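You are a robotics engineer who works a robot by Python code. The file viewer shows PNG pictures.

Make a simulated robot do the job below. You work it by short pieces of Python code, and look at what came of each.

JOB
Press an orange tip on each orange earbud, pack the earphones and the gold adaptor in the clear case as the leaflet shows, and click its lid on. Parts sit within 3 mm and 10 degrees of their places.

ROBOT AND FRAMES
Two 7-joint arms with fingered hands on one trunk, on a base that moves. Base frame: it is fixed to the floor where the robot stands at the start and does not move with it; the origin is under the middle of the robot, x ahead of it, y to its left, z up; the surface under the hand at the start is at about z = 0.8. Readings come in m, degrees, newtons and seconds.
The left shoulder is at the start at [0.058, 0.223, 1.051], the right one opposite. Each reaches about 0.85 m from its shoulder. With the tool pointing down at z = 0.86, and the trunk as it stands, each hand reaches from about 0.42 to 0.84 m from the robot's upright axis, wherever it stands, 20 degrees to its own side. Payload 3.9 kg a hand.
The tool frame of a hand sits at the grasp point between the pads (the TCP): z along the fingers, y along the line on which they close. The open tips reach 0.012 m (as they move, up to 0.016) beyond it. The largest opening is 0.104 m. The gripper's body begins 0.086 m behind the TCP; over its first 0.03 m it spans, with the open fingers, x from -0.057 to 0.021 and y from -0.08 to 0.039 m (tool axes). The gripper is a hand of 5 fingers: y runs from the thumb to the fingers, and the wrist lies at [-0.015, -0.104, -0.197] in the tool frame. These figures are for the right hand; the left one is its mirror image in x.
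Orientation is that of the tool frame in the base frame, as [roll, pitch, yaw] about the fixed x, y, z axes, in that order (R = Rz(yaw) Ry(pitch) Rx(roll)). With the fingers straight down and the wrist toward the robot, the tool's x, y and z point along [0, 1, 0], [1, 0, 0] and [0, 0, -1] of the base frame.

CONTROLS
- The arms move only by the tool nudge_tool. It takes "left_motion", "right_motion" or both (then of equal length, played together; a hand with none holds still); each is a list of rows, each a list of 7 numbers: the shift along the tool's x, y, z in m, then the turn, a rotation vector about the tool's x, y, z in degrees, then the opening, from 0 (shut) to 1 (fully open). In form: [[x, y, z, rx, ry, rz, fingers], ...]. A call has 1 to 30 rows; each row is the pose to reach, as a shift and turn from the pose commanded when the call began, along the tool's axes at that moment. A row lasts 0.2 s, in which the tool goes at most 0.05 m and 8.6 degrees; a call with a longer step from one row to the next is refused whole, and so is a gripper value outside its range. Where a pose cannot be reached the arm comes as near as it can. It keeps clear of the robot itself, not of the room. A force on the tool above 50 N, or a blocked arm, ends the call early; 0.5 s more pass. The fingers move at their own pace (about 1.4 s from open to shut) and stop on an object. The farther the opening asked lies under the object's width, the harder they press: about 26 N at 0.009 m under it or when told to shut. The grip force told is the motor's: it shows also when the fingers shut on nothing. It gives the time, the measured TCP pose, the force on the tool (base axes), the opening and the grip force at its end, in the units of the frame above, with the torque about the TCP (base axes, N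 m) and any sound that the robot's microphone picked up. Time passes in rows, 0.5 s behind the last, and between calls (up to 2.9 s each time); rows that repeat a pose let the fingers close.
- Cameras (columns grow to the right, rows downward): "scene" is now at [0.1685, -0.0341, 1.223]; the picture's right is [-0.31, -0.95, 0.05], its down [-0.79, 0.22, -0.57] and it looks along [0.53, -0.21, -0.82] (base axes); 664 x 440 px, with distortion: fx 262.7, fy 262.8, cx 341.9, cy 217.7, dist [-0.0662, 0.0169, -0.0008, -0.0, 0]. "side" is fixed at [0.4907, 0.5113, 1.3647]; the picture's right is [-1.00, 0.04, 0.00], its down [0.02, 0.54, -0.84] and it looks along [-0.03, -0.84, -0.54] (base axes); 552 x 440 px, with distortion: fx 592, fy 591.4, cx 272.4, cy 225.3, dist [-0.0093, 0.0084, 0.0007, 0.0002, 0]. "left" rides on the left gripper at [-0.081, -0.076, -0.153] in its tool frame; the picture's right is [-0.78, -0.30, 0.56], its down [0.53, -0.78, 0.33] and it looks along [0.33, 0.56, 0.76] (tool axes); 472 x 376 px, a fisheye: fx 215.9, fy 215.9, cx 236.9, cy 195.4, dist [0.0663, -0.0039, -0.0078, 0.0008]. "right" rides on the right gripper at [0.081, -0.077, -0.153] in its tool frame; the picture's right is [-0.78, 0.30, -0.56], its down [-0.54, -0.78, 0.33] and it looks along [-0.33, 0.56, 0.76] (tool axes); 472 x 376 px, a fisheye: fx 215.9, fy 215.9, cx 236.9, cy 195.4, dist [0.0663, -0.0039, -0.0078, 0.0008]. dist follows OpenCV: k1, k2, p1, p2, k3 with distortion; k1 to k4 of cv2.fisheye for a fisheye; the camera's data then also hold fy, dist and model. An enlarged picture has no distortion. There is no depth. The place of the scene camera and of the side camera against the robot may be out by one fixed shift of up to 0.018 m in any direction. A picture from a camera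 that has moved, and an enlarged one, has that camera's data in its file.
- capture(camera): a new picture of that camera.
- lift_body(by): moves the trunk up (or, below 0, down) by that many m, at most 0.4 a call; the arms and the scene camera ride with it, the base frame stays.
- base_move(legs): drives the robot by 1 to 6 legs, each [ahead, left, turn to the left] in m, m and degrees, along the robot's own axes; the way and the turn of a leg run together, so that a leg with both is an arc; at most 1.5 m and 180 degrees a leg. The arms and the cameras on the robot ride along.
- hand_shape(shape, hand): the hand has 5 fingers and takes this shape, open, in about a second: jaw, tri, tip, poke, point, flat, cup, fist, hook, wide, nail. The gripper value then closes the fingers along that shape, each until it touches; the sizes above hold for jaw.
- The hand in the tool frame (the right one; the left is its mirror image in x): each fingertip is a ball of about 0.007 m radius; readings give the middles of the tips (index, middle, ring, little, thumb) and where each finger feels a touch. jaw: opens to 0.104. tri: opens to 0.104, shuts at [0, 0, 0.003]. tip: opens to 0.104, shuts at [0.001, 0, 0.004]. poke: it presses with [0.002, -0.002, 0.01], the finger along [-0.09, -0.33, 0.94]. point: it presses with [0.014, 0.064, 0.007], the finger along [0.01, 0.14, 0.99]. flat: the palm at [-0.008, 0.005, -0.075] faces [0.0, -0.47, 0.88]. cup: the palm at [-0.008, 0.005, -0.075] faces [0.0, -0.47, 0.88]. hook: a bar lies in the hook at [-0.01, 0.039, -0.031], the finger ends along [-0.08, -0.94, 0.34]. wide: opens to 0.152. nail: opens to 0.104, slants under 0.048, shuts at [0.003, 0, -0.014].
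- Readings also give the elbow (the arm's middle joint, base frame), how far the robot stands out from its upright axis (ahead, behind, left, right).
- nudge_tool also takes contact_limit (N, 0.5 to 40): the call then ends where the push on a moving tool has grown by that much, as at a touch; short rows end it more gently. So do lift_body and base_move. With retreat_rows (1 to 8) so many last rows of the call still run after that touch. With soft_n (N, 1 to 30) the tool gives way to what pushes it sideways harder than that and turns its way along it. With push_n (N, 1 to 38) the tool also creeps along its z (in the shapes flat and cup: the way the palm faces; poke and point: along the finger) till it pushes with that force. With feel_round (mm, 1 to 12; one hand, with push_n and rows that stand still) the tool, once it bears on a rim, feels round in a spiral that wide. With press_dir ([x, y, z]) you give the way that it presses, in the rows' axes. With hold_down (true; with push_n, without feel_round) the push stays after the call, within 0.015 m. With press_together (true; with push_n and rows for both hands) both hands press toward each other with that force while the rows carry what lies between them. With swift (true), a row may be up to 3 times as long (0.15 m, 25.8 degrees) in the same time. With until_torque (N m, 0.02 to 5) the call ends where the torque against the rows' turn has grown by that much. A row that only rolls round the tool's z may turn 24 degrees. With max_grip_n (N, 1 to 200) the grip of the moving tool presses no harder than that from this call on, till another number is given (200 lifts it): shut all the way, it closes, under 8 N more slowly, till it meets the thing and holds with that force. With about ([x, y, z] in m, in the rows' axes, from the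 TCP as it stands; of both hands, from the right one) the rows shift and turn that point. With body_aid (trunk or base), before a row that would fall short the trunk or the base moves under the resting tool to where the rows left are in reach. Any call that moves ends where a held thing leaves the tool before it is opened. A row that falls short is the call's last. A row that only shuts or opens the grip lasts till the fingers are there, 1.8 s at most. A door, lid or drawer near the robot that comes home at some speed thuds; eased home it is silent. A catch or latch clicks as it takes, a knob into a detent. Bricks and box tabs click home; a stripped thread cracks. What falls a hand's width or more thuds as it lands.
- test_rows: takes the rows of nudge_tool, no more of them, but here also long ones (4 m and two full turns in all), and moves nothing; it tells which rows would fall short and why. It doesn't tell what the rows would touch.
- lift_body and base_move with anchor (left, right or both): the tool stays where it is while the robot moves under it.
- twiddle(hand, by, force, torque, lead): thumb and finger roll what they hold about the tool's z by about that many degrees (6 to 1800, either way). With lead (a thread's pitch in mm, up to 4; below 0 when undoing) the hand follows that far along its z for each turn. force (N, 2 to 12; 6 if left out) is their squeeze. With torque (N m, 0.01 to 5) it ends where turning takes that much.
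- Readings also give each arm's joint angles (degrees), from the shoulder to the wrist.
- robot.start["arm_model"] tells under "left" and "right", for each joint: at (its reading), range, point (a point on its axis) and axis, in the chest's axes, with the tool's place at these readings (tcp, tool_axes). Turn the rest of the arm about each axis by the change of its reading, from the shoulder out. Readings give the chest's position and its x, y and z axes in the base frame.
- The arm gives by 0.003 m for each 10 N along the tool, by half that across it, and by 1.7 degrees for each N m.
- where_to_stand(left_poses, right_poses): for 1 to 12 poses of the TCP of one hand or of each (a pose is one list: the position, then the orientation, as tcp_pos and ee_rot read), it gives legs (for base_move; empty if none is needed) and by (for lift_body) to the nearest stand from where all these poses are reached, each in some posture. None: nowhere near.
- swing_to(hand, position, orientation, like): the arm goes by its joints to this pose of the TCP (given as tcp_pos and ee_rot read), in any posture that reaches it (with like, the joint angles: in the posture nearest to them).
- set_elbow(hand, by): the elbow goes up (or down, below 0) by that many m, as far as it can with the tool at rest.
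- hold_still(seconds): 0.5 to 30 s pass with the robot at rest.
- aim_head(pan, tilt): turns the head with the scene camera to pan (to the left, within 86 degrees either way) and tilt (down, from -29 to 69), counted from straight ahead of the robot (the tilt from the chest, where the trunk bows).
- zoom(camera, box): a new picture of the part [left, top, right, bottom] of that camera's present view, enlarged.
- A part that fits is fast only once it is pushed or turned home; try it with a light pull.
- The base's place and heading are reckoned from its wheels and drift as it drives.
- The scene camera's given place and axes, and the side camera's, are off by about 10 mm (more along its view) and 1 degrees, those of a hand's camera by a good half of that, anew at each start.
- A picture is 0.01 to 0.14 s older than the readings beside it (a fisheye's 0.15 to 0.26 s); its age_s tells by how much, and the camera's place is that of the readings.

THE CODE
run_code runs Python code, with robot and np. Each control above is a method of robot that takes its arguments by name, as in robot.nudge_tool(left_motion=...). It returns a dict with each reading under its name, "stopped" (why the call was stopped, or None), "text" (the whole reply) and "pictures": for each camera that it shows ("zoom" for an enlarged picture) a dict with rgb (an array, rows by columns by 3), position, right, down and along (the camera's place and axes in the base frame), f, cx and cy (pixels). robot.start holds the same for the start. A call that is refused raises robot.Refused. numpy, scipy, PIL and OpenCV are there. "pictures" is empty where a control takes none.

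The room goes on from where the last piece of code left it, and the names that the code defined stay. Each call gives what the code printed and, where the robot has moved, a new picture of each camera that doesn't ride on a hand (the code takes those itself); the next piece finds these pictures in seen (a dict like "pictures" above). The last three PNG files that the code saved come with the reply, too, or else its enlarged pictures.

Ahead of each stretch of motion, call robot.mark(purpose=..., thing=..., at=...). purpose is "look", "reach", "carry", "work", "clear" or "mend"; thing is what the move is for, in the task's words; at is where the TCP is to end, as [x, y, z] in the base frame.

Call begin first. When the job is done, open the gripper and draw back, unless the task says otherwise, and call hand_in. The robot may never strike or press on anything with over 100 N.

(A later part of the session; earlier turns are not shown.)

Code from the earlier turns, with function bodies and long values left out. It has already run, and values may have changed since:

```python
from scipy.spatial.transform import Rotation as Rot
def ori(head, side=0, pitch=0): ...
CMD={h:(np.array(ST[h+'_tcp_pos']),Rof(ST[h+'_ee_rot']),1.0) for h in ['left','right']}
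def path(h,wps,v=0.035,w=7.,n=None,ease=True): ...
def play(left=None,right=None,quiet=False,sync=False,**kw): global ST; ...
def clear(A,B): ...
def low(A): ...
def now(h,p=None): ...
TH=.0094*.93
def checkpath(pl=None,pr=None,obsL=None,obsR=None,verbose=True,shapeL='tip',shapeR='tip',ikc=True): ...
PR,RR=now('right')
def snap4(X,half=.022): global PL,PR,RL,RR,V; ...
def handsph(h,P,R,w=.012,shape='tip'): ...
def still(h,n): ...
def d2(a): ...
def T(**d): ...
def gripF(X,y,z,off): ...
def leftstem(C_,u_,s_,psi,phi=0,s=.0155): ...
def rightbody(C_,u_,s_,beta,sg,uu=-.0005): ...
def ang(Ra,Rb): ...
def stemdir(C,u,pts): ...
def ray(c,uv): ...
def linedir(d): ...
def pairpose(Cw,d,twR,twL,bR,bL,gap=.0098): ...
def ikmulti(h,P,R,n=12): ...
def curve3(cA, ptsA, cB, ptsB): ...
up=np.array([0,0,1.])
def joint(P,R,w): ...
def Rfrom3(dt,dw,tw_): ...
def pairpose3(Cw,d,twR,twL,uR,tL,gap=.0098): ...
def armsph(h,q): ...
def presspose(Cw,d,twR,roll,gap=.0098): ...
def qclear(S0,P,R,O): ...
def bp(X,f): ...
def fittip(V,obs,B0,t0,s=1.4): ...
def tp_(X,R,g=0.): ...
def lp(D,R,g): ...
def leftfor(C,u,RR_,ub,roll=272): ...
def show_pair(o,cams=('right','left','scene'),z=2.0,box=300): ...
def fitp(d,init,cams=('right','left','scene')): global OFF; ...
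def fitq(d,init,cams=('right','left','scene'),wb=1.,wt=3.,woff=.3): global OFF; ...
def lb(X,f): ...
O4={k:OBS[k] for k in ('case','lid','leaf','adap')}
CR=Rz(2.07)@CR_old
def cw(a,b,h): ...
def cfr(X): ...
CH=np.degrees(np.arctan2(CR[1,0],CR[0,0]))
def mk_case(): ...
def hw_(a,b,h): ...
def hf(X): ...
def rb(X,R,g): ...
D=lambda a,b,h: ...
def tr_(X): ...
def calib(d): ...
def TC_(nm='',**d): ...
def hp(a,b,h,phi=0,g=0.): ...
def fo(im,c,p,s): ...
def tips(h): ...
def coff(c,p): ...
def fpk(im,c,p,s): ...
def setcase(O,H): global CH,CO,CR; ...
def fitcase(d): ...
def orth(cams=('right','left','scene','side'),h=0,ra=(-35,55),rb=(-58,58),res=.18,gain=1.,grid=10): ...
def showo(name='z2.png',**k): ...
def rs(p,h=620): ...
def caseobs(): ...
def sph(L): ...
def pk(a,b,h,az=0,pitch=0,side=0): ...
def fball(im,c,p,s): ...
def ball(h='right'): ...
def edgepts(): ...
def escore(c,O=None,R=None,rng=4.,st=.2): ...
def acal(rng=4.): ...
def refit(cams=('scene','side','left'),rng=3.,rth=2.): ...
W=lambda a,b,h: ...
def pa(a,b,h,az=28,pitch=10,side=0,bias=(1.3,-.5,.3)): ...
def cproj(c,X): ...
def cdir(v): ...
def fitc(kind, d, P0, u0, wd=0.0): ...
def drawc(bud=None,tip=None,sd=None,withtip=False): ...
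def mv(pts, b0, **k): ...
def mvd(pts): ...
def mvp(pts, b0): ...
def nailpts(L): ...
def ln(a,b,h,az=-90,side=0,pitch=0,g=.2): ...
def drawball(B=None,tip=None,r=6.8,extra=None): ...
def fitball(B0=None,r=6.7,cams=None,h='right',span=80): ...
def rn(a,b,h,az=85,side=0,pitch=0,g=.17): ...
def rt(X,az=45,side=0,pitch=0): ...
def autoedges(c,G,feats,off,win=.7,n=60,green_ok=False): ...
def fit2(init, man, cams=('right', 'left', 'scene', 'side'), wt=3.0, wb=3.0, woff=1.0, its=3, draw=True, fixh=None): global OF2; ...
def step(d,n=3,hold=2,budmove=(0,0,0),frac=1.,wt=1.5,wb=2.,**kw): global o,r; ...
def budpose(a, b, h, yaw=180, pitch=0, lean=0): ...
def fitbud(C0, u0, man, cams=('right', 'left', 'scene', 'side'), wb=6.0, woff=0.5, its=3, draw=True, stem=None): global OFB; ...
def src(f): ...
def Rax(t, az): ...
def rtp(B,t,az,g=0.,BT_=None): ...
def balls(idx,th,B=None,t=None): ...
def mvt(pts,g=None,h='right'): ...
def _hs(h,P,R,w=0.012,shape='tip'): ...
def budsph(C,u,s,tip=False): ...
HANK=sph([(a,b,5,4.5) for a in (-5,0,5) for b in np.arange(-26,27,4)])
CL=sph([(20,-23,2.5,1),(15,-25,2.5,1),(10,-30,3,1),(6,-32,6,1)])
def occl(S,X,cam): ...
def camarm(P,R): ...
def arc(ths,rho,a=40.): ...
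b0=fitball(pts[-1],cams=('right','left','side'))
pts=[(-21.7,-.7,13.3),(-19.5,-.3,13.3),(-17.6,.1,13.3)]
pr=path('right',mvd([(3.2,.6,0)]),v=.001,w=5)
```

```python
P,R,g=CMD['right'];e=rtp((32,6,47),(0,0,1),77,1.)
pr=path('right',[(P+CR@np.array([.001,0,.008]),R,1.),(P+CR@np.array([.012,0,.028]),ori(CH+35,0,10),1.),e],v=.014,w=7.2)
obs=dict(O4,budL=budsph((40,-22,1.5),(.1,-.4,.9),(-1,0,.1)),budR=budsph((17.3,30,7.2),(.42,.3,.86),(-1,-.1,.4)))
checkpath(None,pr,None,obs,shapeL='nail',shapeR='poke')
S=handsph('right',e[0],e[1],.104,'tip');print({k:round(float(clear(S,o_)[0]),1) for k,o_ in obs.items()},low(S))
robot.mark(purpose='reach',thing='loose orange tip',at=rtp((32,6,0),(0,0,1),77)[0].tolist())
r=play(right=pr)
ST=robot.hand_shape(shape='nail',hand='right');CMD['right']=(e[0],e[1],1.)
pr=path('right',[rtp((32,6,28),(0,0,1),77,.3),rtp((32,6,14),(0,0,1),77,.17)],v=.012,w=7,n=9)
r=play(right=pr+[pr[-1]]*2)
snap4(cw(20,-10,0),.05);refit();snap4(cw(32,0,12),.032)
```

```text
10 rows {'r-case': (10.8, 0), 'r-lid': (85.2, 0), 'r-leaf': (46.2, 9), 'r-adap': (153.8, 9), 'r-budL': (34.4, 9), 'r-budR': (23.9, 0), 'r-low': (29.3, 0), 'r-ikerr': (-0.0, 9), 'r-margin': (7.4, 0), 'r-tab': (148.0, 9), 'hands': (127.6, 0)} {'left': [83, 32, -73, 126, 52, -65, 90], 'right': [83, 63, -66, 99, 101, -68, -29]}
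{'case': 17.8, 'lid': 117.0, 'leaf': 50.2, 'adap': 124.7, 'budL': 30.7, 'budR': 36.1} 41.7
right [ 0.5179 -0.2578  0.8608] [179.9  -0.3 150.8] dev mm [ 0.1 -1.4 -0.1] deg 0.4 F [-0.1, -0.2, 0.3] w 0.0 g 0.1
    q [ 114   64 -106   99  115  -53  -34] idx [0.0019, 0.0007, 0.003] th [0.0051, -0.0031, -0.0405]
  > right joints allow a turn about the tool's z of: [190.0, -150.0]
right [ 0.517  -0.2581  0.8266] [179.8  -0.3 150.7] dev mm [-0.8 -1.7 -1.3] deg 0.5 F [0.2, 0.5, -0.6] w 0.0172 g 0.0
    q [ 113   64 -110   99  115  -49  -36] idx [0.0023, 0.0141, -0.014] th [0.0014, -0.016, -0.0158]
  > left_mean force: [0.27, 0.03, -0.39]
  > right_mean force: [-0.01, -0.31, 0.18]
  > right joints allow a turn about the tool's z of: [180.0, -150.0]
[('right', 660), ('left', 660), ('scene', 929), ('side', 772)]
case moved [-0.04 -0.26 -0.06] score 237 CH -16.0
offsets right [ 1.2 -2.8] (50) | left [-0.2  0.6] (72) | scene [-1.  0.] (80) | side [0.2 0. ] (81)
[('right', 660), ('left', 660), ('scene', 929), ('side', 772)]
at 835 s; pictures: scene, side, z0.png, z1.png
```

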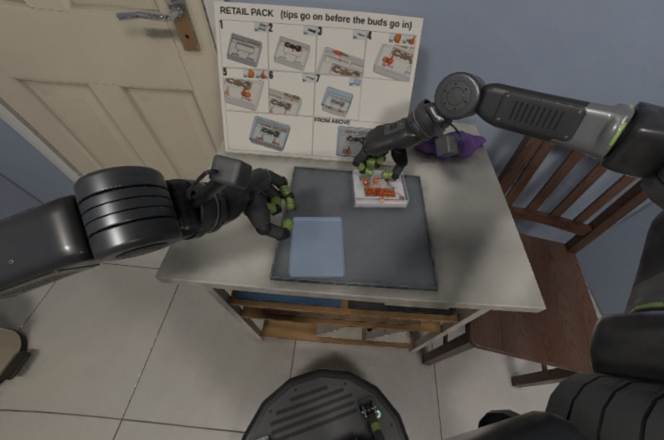

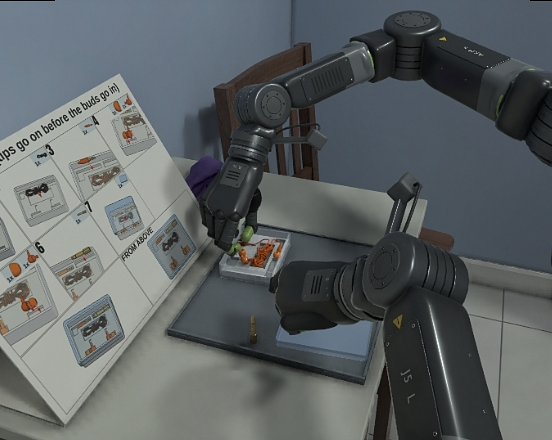

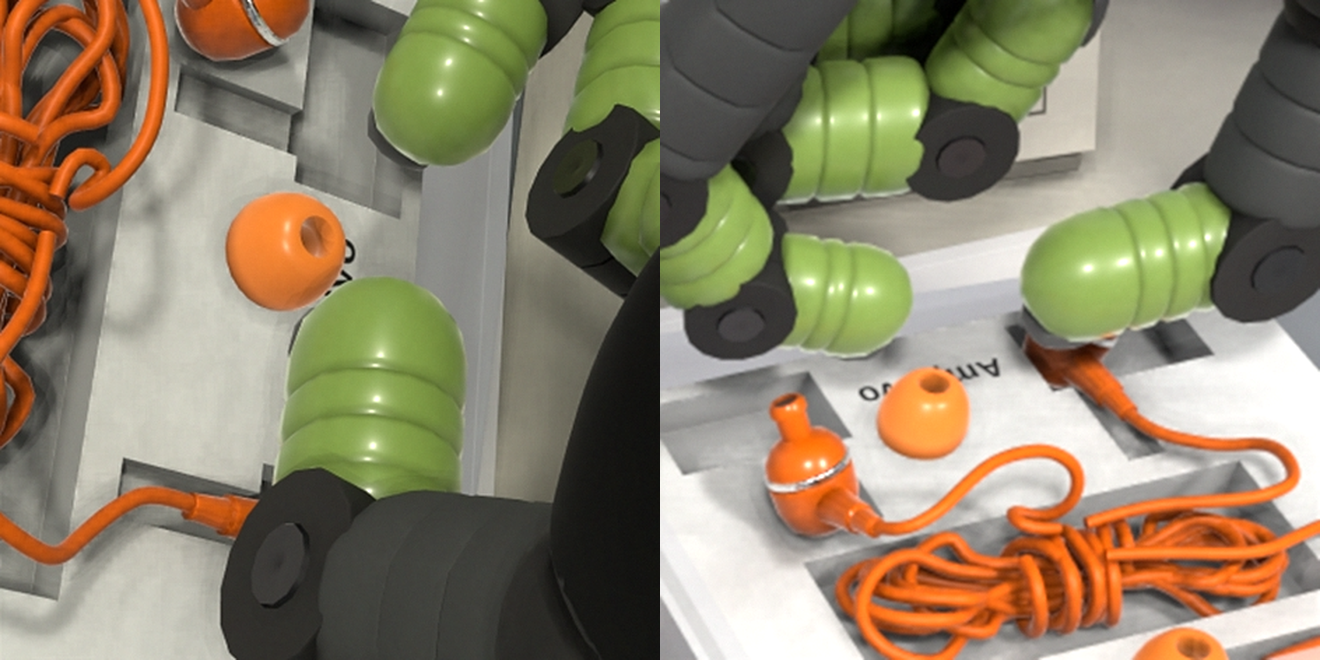

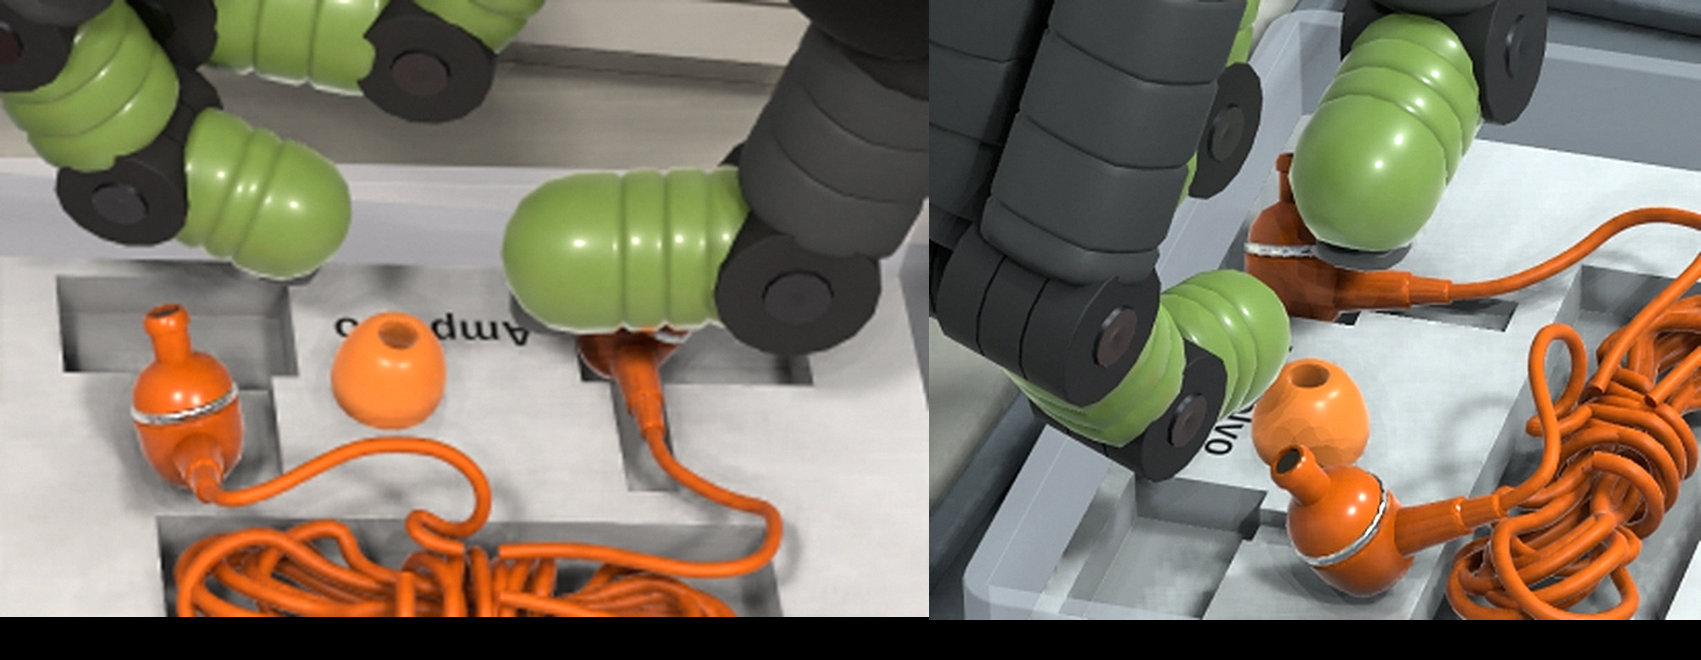

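```python
H=TC_('hole',right=(315,236),left=(935,383),scene=(397,333),side=(1306,375));Bt=H-up*TH
Fi,Ft=balls(dict(right=(443,97),left=(858,299),scene=(285,213),side=(1228,332)),dict(right=(377,362),left=(1085,275),scene=(580,253),side=(1368,172)),Bt,up)
TC_('nozR',left=(789,402),scene=(165,313),side=(1291,461))
TC_('bodyR',left=(812,478),scene=(186,410),side=(1350,527))
for az in (73,77,80):
    P,R,g=rtp(cfr(Bt),(0,0,1),az);S=handsph('right',P,R,.018,'nail')
    print(az,[round(float(clear(S,x)[0]),1) for x in (O4['case'],obs['budL'],CL,HANK,obs['budR'])])
```

```text
hole [31.   6.1  8.6] [ 0.2  0.1 -0.2 -0.1  0.   0.2  0.2 -0. ]
idx [35.2 19.2 22.3] [-0.3 -0.2 -0.5  0.1  0.6 -0.2  0.  -0.2]
th [ 28.9 -10.3  23.8] [-0.2  0.2 -0.3  0.2 -0.  -0.4  0.2 -0.2]
in tool idx [  1.3  12.3 -13.6] th [  0.8 -17.9 -15.1] span 30.2
tip base from the balls' middle, tool axes [ 1.4  1.4 23.2] hole [ 1.4  1.4 14.5] line in tool [0.018 0.999 0.051]
nozR [24.7 32.6 17.4] [-0.1 -0.2  0.   0.3 -0.  -0.1]
bodyR [19.6 29.7  8.1] [-0.1 -0.3 -0.   0.4 -0.  -0.1]
73 [1.1, 0.1, 0.2, 3.6, 5.7]
77 [3.4, 0.2, 0.4, 5.5, 4.1]
80 [4.6, 0.2, 0.8, 6.9, 2.9]
at 835 s; pictures: none, as the robot has not moved
```

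```python
pr=path('right',mvt([(1.4,1.4,5),(1.4,1.4,13.0)]),v=.003)
r=play(right=pr+[pr[-1]]*2,contact_limit=2.5)
snap4(cw(31,4,6),.026)
```

```text
right [ 0.5164 -0.2559  0.8146] [179.9  -0.3 150.8] dev mm [-0.9 -1.4 -0.3] deg 0.4 F [0.5, 0.4, -0.9] w 0.0183 g 0.0
    q [ 111   63 -110  100  114  -47  -36] idx [0.0029, 0.0163, -0.0138] th [0.0021, -0.0165, -0.0146]
  > left_mean force: [0.41, 0.38, -0.04]
  > right_mean force: [0.11, 0.12, -0.49]
  > right joints allow a turn about the tool's z of: [180.0, -150.0]
[('right', 660), ('left', 660), ('scene', 929), ('side', 772)]
at 837 s; pictures: scene, side, z0.png, z1.png
```

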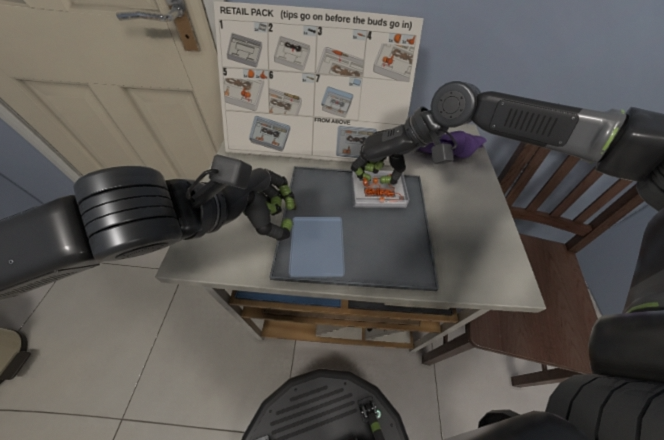

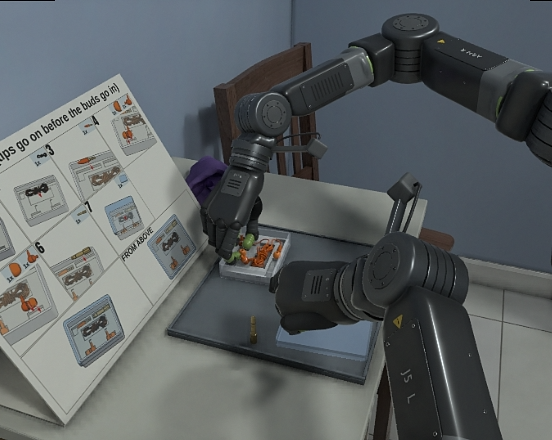

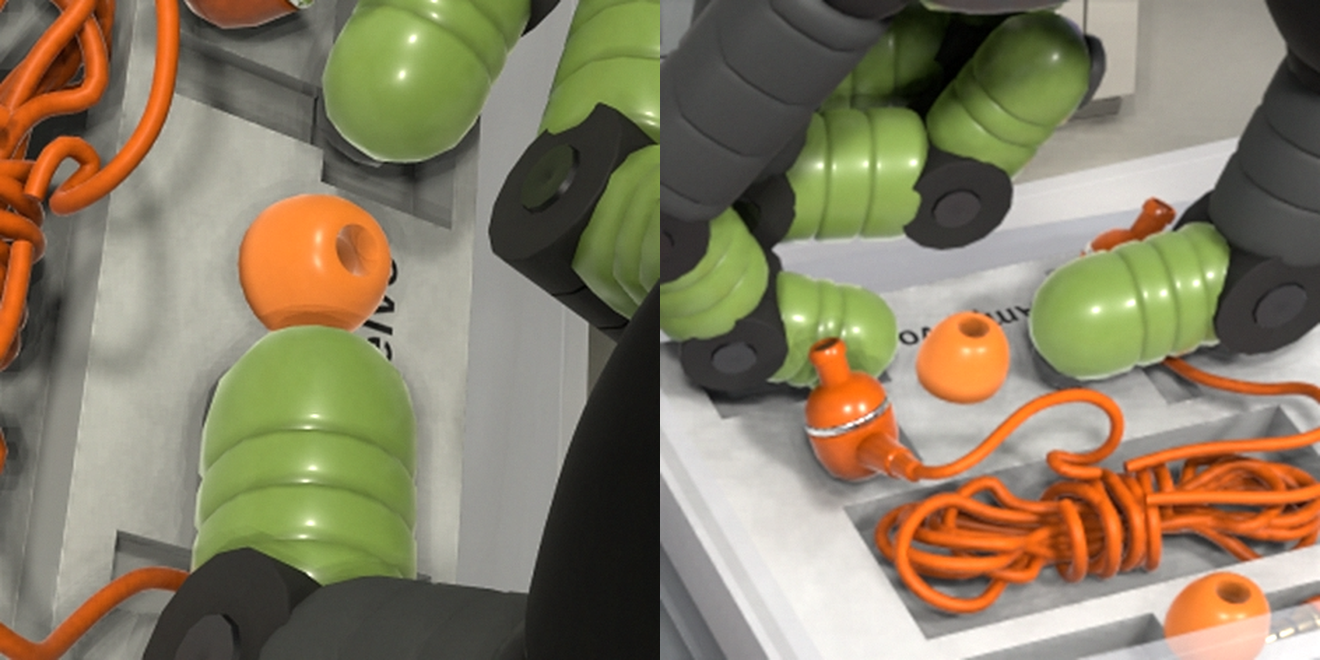

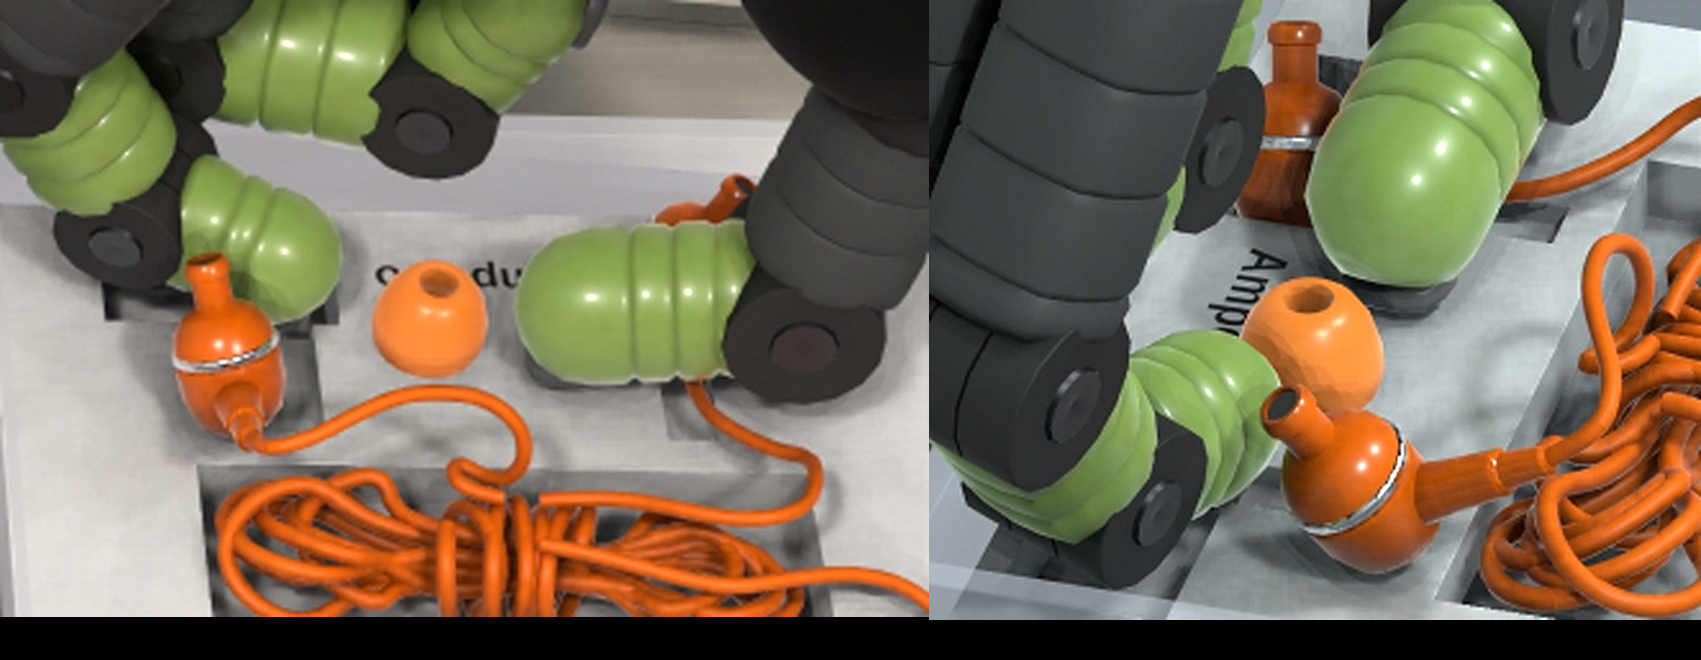

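```python
H=TC_('hole',right=(354,250),left=(971,326),scene=(439,284),side=(1308,298));Bt=H-up*TH
Fi,Ft=balls(dict(right=(404,80),left=(845,336),scene=(277,258),side=(1210,408)),dict(right=(308,422),left=(1090,320),scene=(592,305),side=(1403,192)),Bt,up)
```

```text
hole [30.8  6.2  8.5] [ 0.7  0.   0.2  0.4 -0.1  0.2  0.1  0. ]
idx [34.5 22.9  8.2] [ 0.4 -0.2  0.3  0.3  0.1  0.2 -0.2  0.1]
th [26.9 -9.3  9.4] [ 0.5  0.2  0.1 -0.2 -0.4  0.4  0.3  0.1]
in tool idx [  0.8  14.5 -13.8] th [  0.9 -18.6 -15.1] span 33.2
tip base from the balls' middle, tool axes [-0.3 -0.6  9. ] hole [-0.2 -0.6  0.3] line in tool [-0.001  0.999  0.039]
at 837 s; pictures: none, as the robot has not moved
```

```python
pr=path('right',mvt([(0,-.3,.8)]),v=.001)
r=play(right=pr,contact_limit=2.5)
r=play(right=still('right',5),push_n=2.0,sync=True)
print(ST.get('right_touch'))
P0,R0c,g0=CMD['right']
r=play(right=[(P0,R0c,g0)]+[(P0,R0c,0.)]*6,push_n=2.5,max_grip_n=5,sync=True)
snap4(cw(31,4,6),.026)
```

```text
right [ 0.5163 -0.2563  0.8144] [179.8  -0.3 150.8] dev mm [-0.8 -1.5  0.3] deg 0.4 F [0.2, -0.2, 0.2] w 0.0183 g 0.0
    q [ 111   64 -110  100  114  -47  -36] idx [0.0029, 0.0163, -0.0138] th [0.0021, -0.0165, -0.0146]
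  > right joints allow a turn about the tool's z of: [180.0, -150.0]
right [ 0.5163 -0.2553  0.8132] [179.7  -0.3 150.7] dev mm [0. 0. 0.] deg 0.0 F [0.4, 0.0, 3.1] w 0.0174 g 0.0
    q [ 111   64 -110  100  114  -47  -36] idx [0.0029, 0.0163, -0.0138] th [0.0018, -0.0162, -0.0153]
  > left_mean force: [-0.29, 0.02, 0.12]
  > right_mean force: [0.31, 0.01, 1.81]
  > right_touch: [[0.0059, 0.0179, -0.0072], -, -, -, -]
  > right joints allow a turn about the tool's z of: [180.0, -150.0]
[[0.0059, 0.0179, -0.0072], None, None, None, None]
right [ 0.5161 -0.2556  0.8131] [179.8  -0.3 150.8] dev mm [0. 0. 0.] deg 0.0 F [-0.2, 1.0, 3.1] w 0.0065 g 4.7
    q [ 111   64 -110  100  114  -47  -36] idx [0.0044, 0.0094, -0.0143] th [0.0031, -0.0127, -0.0154]
  > left_mean force: [-0.04, -0.07, -0.1]
  > right_mean force: [0.09, 0.49, 2.41]
  > right_touch: [[0.003, 0.0068, -0.0091], -, -, -, [0.0031, -0.0069, -0.011]]
  > right joints allow a turn about the tool's z of: [180.0, -150.0]
[('right', 660), ('left', 660), ('scene', 929), ('side', 772)]
at 842 s; pictures: scene, side, z0.png, z1.png
```

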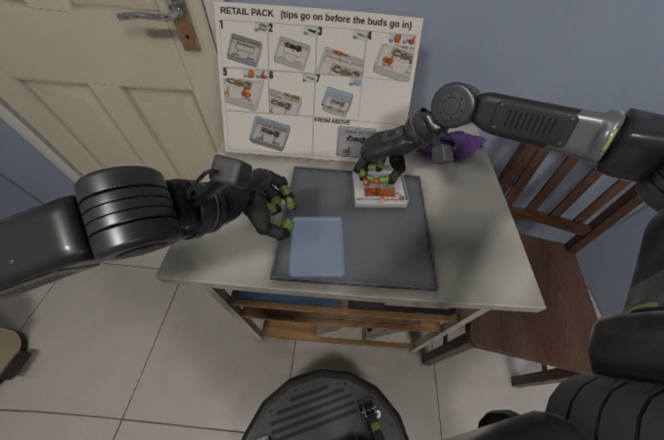

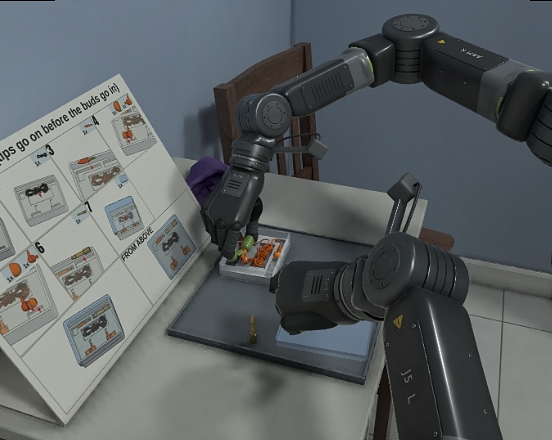

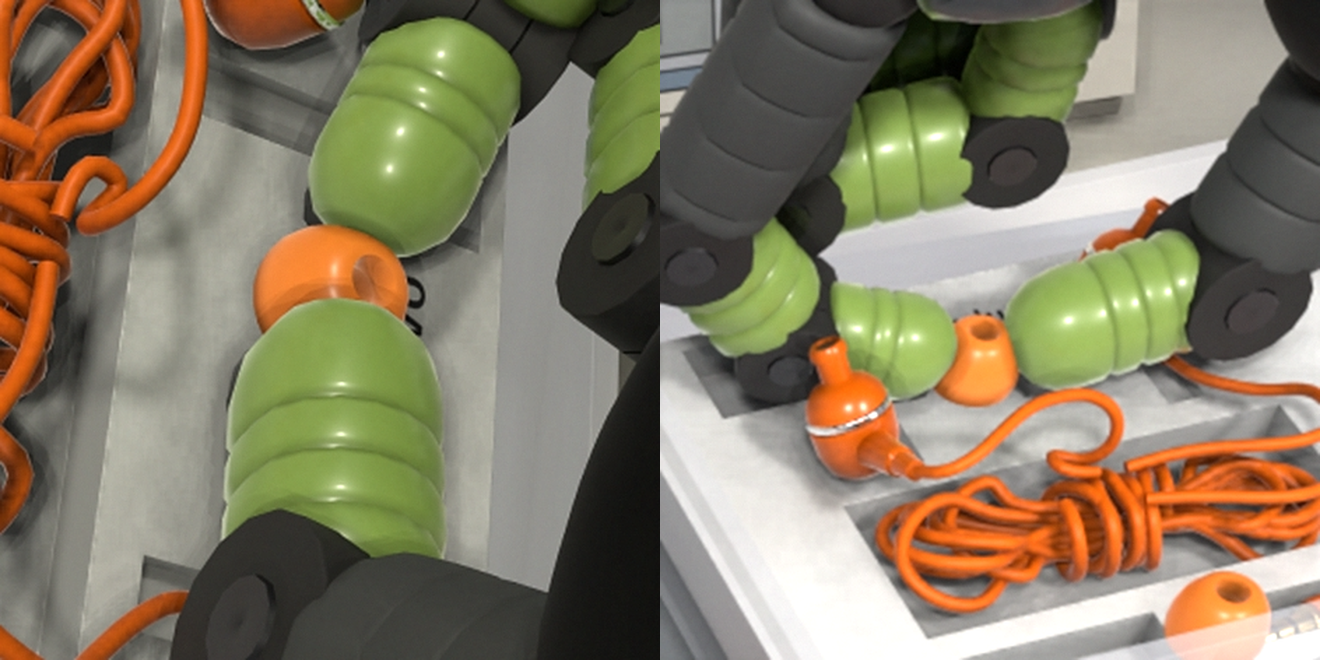

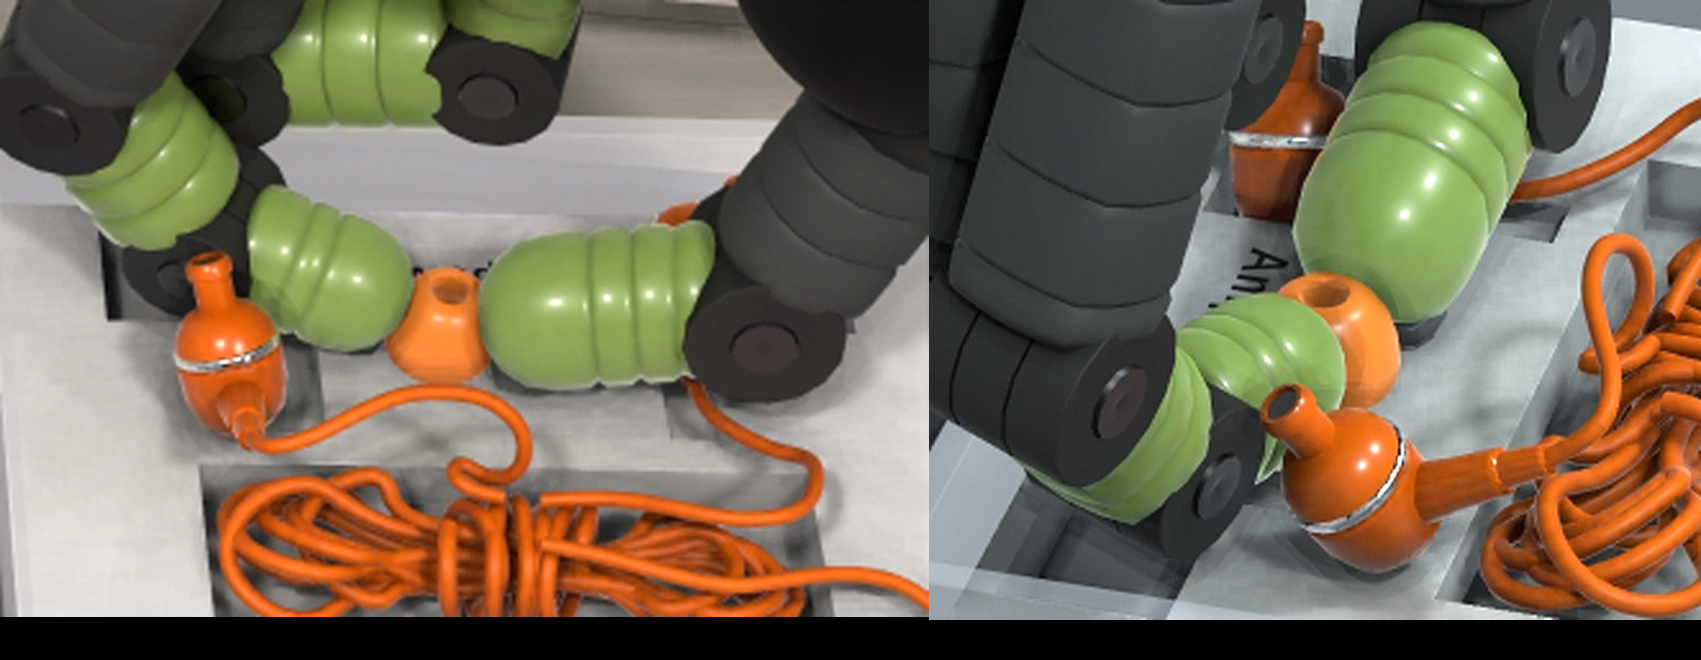

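```python
P0,R0c,_=CMD['right'];CMD['right']=(P0,R0c,0.)
BT=(cw(30.3,5.0,0.2)-P0)@R0c+np.array([0,0,.0005]);print(BT)
for t in ((.1,-.14,.985),(.1,-.25,.96),(.1,0,1),(.08,.1,1)):
    print(t,[round(float(clear(handsph('right',*rtp(B,t,90)[:2],.008,'nail'),O4['case'])[0]),1) for B in ((42,-27.5,12.3),(42,-27,11),(41.5,-24,12),(41,-22,8))])
tL=np.array([.1,-.17,.98])
pr=path('right',mvd([(0,0,5),(0.5,0,14)])+[rtp((35,-8,22),(.04,-.06,1),83),rtp((41,-27.5,20),tL,90)],v=.006,w=5)
checkpath(None,pr,None,dict(obs),shapeL='nail',shapeR='nail')
robot.mark(purpose='carry',thing='orange tip, to the left earbud',at=pr[-1][0].tolist())
r=play(right=pr+[pr[-1]]*2)
snap4(cw(20,-10,0),.05);refit();snap4(cw(41,-26,14),.02)
```

```text
[ 0.0015 -0.0037 -0.0068]
(0.1, -0.14, 0.985) [0.5, -0.6, 0.5, -3.5]
(0.1, -0.25, 0.96) [-2.4, -3.5, -2.9, -7.1]
(0.1, 0, 1) [3.4, 2.5, 3.6, 1.0]
(0.08, 0.1, 1) [3.4, 2.7, 3.6, 2.1]
10 rows {'r-case': (5.8, 0), 'r-lid': (105.9, 0), 'r-leaf': (26.4, 9), 'r-adap': (133.6, 0), 'r-budL': (4.5, 0), 'r-budR': (2.8, 0), 'r-low': (15.9, 0), 'r-ikerr': (-0.0, 9), 'r-margin': (36.9, 9), 'r-tab': (101.0, 9), 'hands': (156.1, 2)} {'left': [83, 32, -73, 127, 52, -66, 90], 'right': [67, 59, -48, 84, 114, -78, -55]}
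right [ 0.5151 -0.2896  0.8327] [170.5  -5.5 163.8] dev mm [-1.4 -1.7 -1.3] deg 0.5 F [0.9, 0.3, -0.3] w 0.0064 g 4.9
    q [ 102   64 -101   85  137  -62  -66] idx [0.0044, 0.0094, -0.0143] th [0.0014, -0.0134, -0.0152]
  > left_mean force: [0.38, -0.11, 0.12]
  > right_mean force: [0.16, -0.38, -0.14]
  > right_touch: [[0.0012, 0.0042, -0.0094], -, -, -, [0.0045, -0.0065, -0.011]]
  > right joints allow a turn about the tool's z of: [230.0, -120.0]
[('right', 660), ('left', 660), ('scene', 929), ('side', 772)]
case moved [ 0.17  0.01 -0.06] score 245 CH -16.1
offsets right [ 2.4 -2.4] (55) | left [-0.8  0.2] (80) | scene [-1.   0.2] (91) | side [0.4 0. ] (91)
[('right', 660), ('left', 660), ('scene', 929), ('side', 772)]
at 844 s; pictures: scene, side, z0.png, z1.png
```

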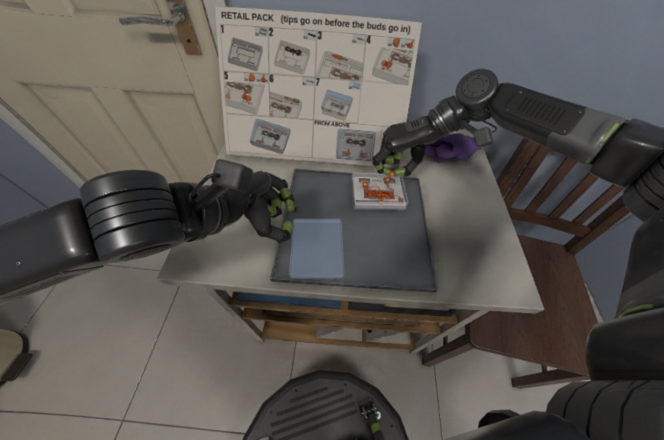

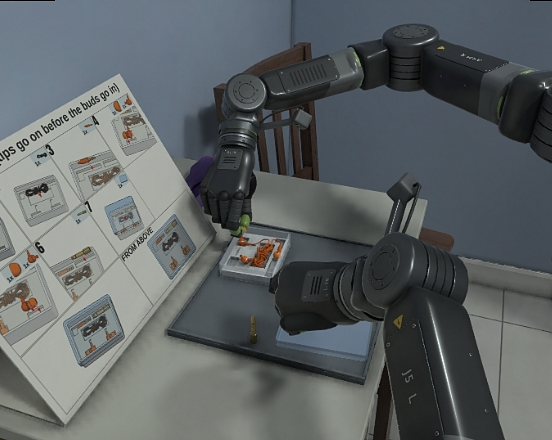

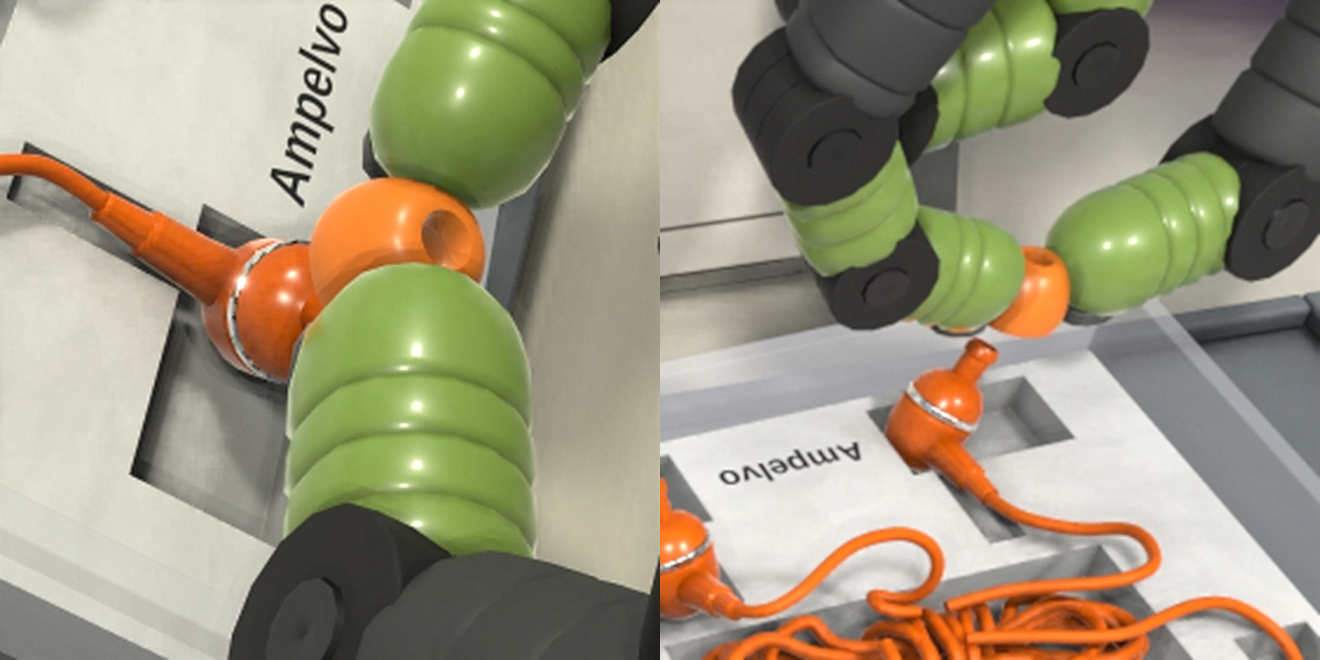

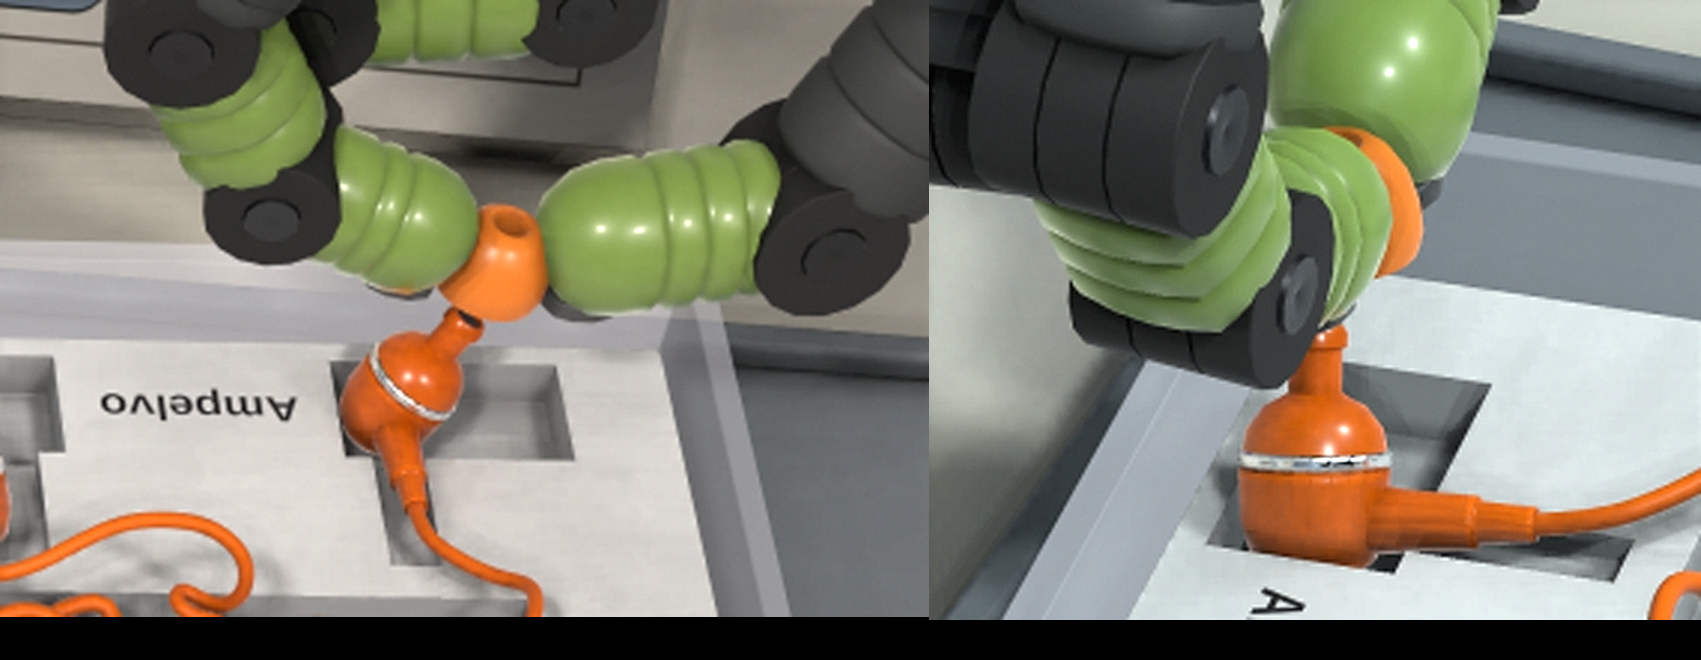

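```python
OF2={}
Pc,Rc,_=CMD['right']
man={('tip','right'):{'hole':[(447,239)]},('tip','left'):{'hole':[(1040,258)],'sil':[(995,325),(1020,336),(1045,336),(1062,322),(1068,295)]},('tip','scene'):{'hole':[(510,221)],'sil':[(441,290),(465,312),(500,321),(530,313),(545,290)]},('tip','side'):{'sil':[(1380,138),(1408,175),(1422,220),(1415,255),(1385,276)]},
('bud','side'):{'ring':[(1245,459),(1315,463),(1388,460)]},('bud','right'):{'ring':[(262,252),(240,285),(233,325),(248,365)]},('bud','left'):{'ring':[(910,388),(935,412),(970,430)],'end':[(983,346)]},('bud','scene'):{'ring':[(375,355),(392,392),(425,413),(450,413)],'end':[(467,317)]}}
o=fit2({'tip':(Pc+Rc@BT,-Rc[:,2]),'bud':(cw(40,-22,1.5),cdir((.15,-.45,.88)))},man,wt=1.,wb=1.,woff=.15)
```

```text
n {'tri': 20, 'tle': 19, 'tsc': 27, 'tsi': 13, 'bri': 15, 'ble': 59, 'bsc': 59, 'bsi': 49} med 0.47 off [[2.8, -3.8], [-0.8, 0.2], [-1.0, 0.0], [0.4, 0.2]]
tip [ 39.9 -28.2  19.1] [ 0.07  -0.161  0.984] bud [ 40.8 -22.6   1.3] [ 0.109 -0.455  0.884] noz [ 42.2 -28.2  12.2]
nozzle end depth in tip -6.58 lateral (a,b) [ 2.77 -1.07] angle 18.0 tip in tool [ 2.1 -4.6 -6.4] [ 0.02   0.005 -1.   ]
at 844 s; pictures: z2.png
```

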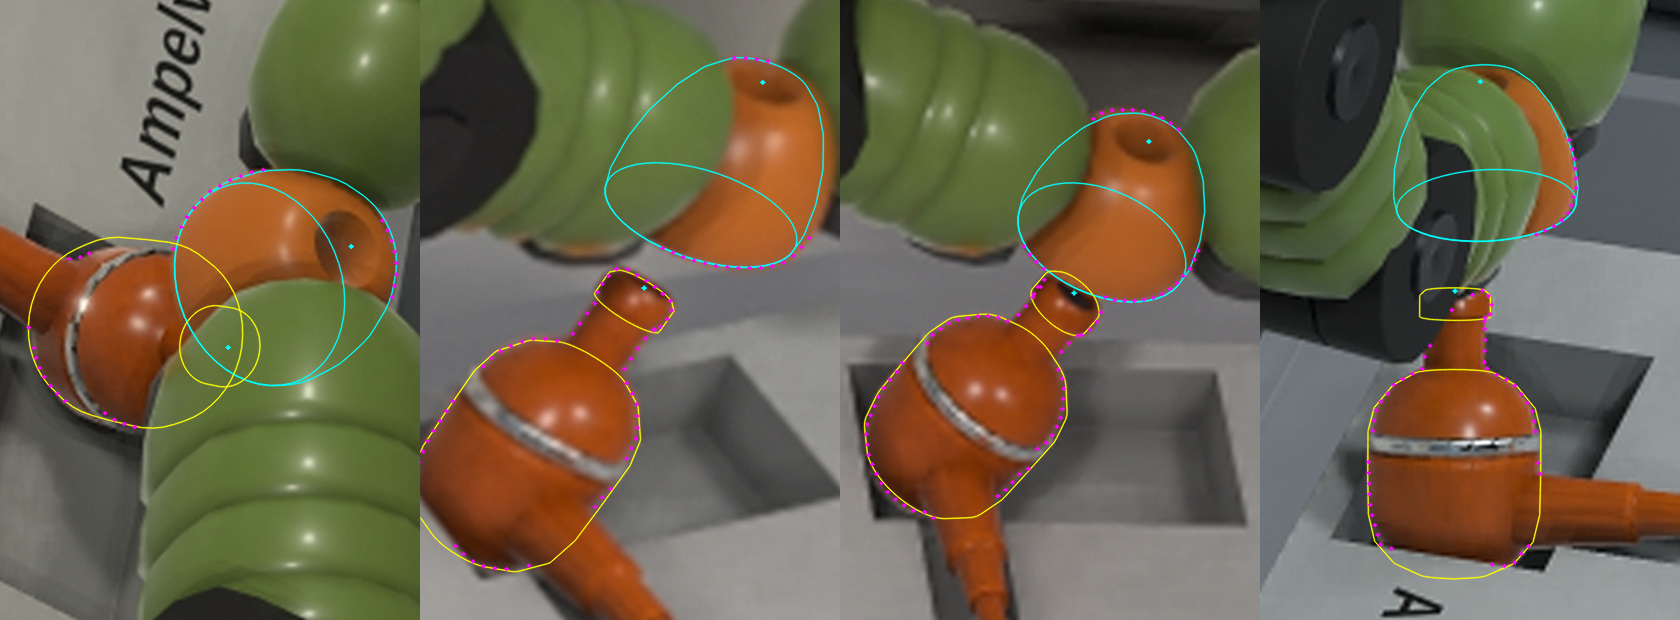

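```python
def step(d,n=3,hold=2,budmove=(0,0,0),budu=None,rot=None,frac=1.,wt=1.5,wb=1.5,man={},X=None,**kw):
    global o,r
    P0,R0c,g=CMD['right'];Pk,Rk=now('right');B=o['tip'][0];Bt=(B-Pk)@Rk;tt=o['tip'][1]@Rk
    R1=R0c if rot is None else Rot.from_rotvec(CR@np.radians(rot)).as_matrix()@R0c
    P1=P0+R0c@Bt+CR@np.array(d,float)*1e-3-R1@Bt
    pl=path('right',[(P1,R1,g)],n=n,ease=False)
    r=play(right=pl+[pl[-1]]*hold,**kw)
    print('F case',(np.array(ST.get('right_mean force',ST['right_wrist_force']))@CR).round(1))
    snap4(B+CR@np.array(d,float)*1e-3-up*.003 if X is None else X,.02)
    B1=B+(PR+RR@Bt-B)*frac
    o=fit2({'tip':(B1,RR@tt),'bud':(o['bud'][0]+CR@np.array(budmove,float)*1e-3,o['bud'][1] if budu is None else cdir(budu))},man,wt=wt,wb=wb,woff=.3)
robot.mark(purpose='work',thing='orange tip, pressed on the left earbud again',at=(CMD['right'][0]+CR@np.array([1,6,-11])*1e-3).tolist())
step((2.3,-.2,-5.2),n=4,contact_limit=2.5)
```

```text
right [ 0.5173 -0.2893  0.8278] [170.5  -5.4 163.8] dev mm [-1.3 -0.5 -1. ] deg 0.5 F [0.2, -0.3, -0.8] w 0.0064 g 5.2
    q [ 102   64 -101   84  137  -62  -67] idx [0.0044, 0.0094, -0.0143] th [0.0014, -0.0134, -0.0152]
  > left_mean force: [-0.02, 0.01, -0.05]
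  > right_mean force: [-0.06, 0.01, -0.21]
  > right_touch: [[0.0018, 0.0039, -0.0099], -, -, -, [0.0037, -0.0076, -0.0111]]
  > right joints allow a turn about the tool's z of: [220.0, -120.0]
F case [-0.1 -0.  -0.2]
[('right', 660), ('left', 660), ('scene', 929), ('side', 772)]
n {'tri': 16, 'tle': 16, 'tsc': 24, 'tsi': 13, 'bri': 17, 'ble': 59, 'bsc': 56, 'bsi': 42} med 0.44 off [[2.4, -3.7], [0.2, 0.3], [-1.0, -0.0], [0.4, 0.1]]
tip [ 42.4 -28.6  15.1] [ 0.06  -0.14   0.988] bud [ 40.8 -22.7   1. ] [ 0.12  -0.461  0.879] noz [ 42.3 -28.4  11.8]
nozzle end depth in tip -3.31 lateral (a,b) [ 0.11 -0.28] angle 19.8 tip in tool [ 1.9 -4.6 -6.6] [ 0.032  0.027 -0.999]
at 846 s; pictures: scene, side, z0.png, z1.png, z2.png
```

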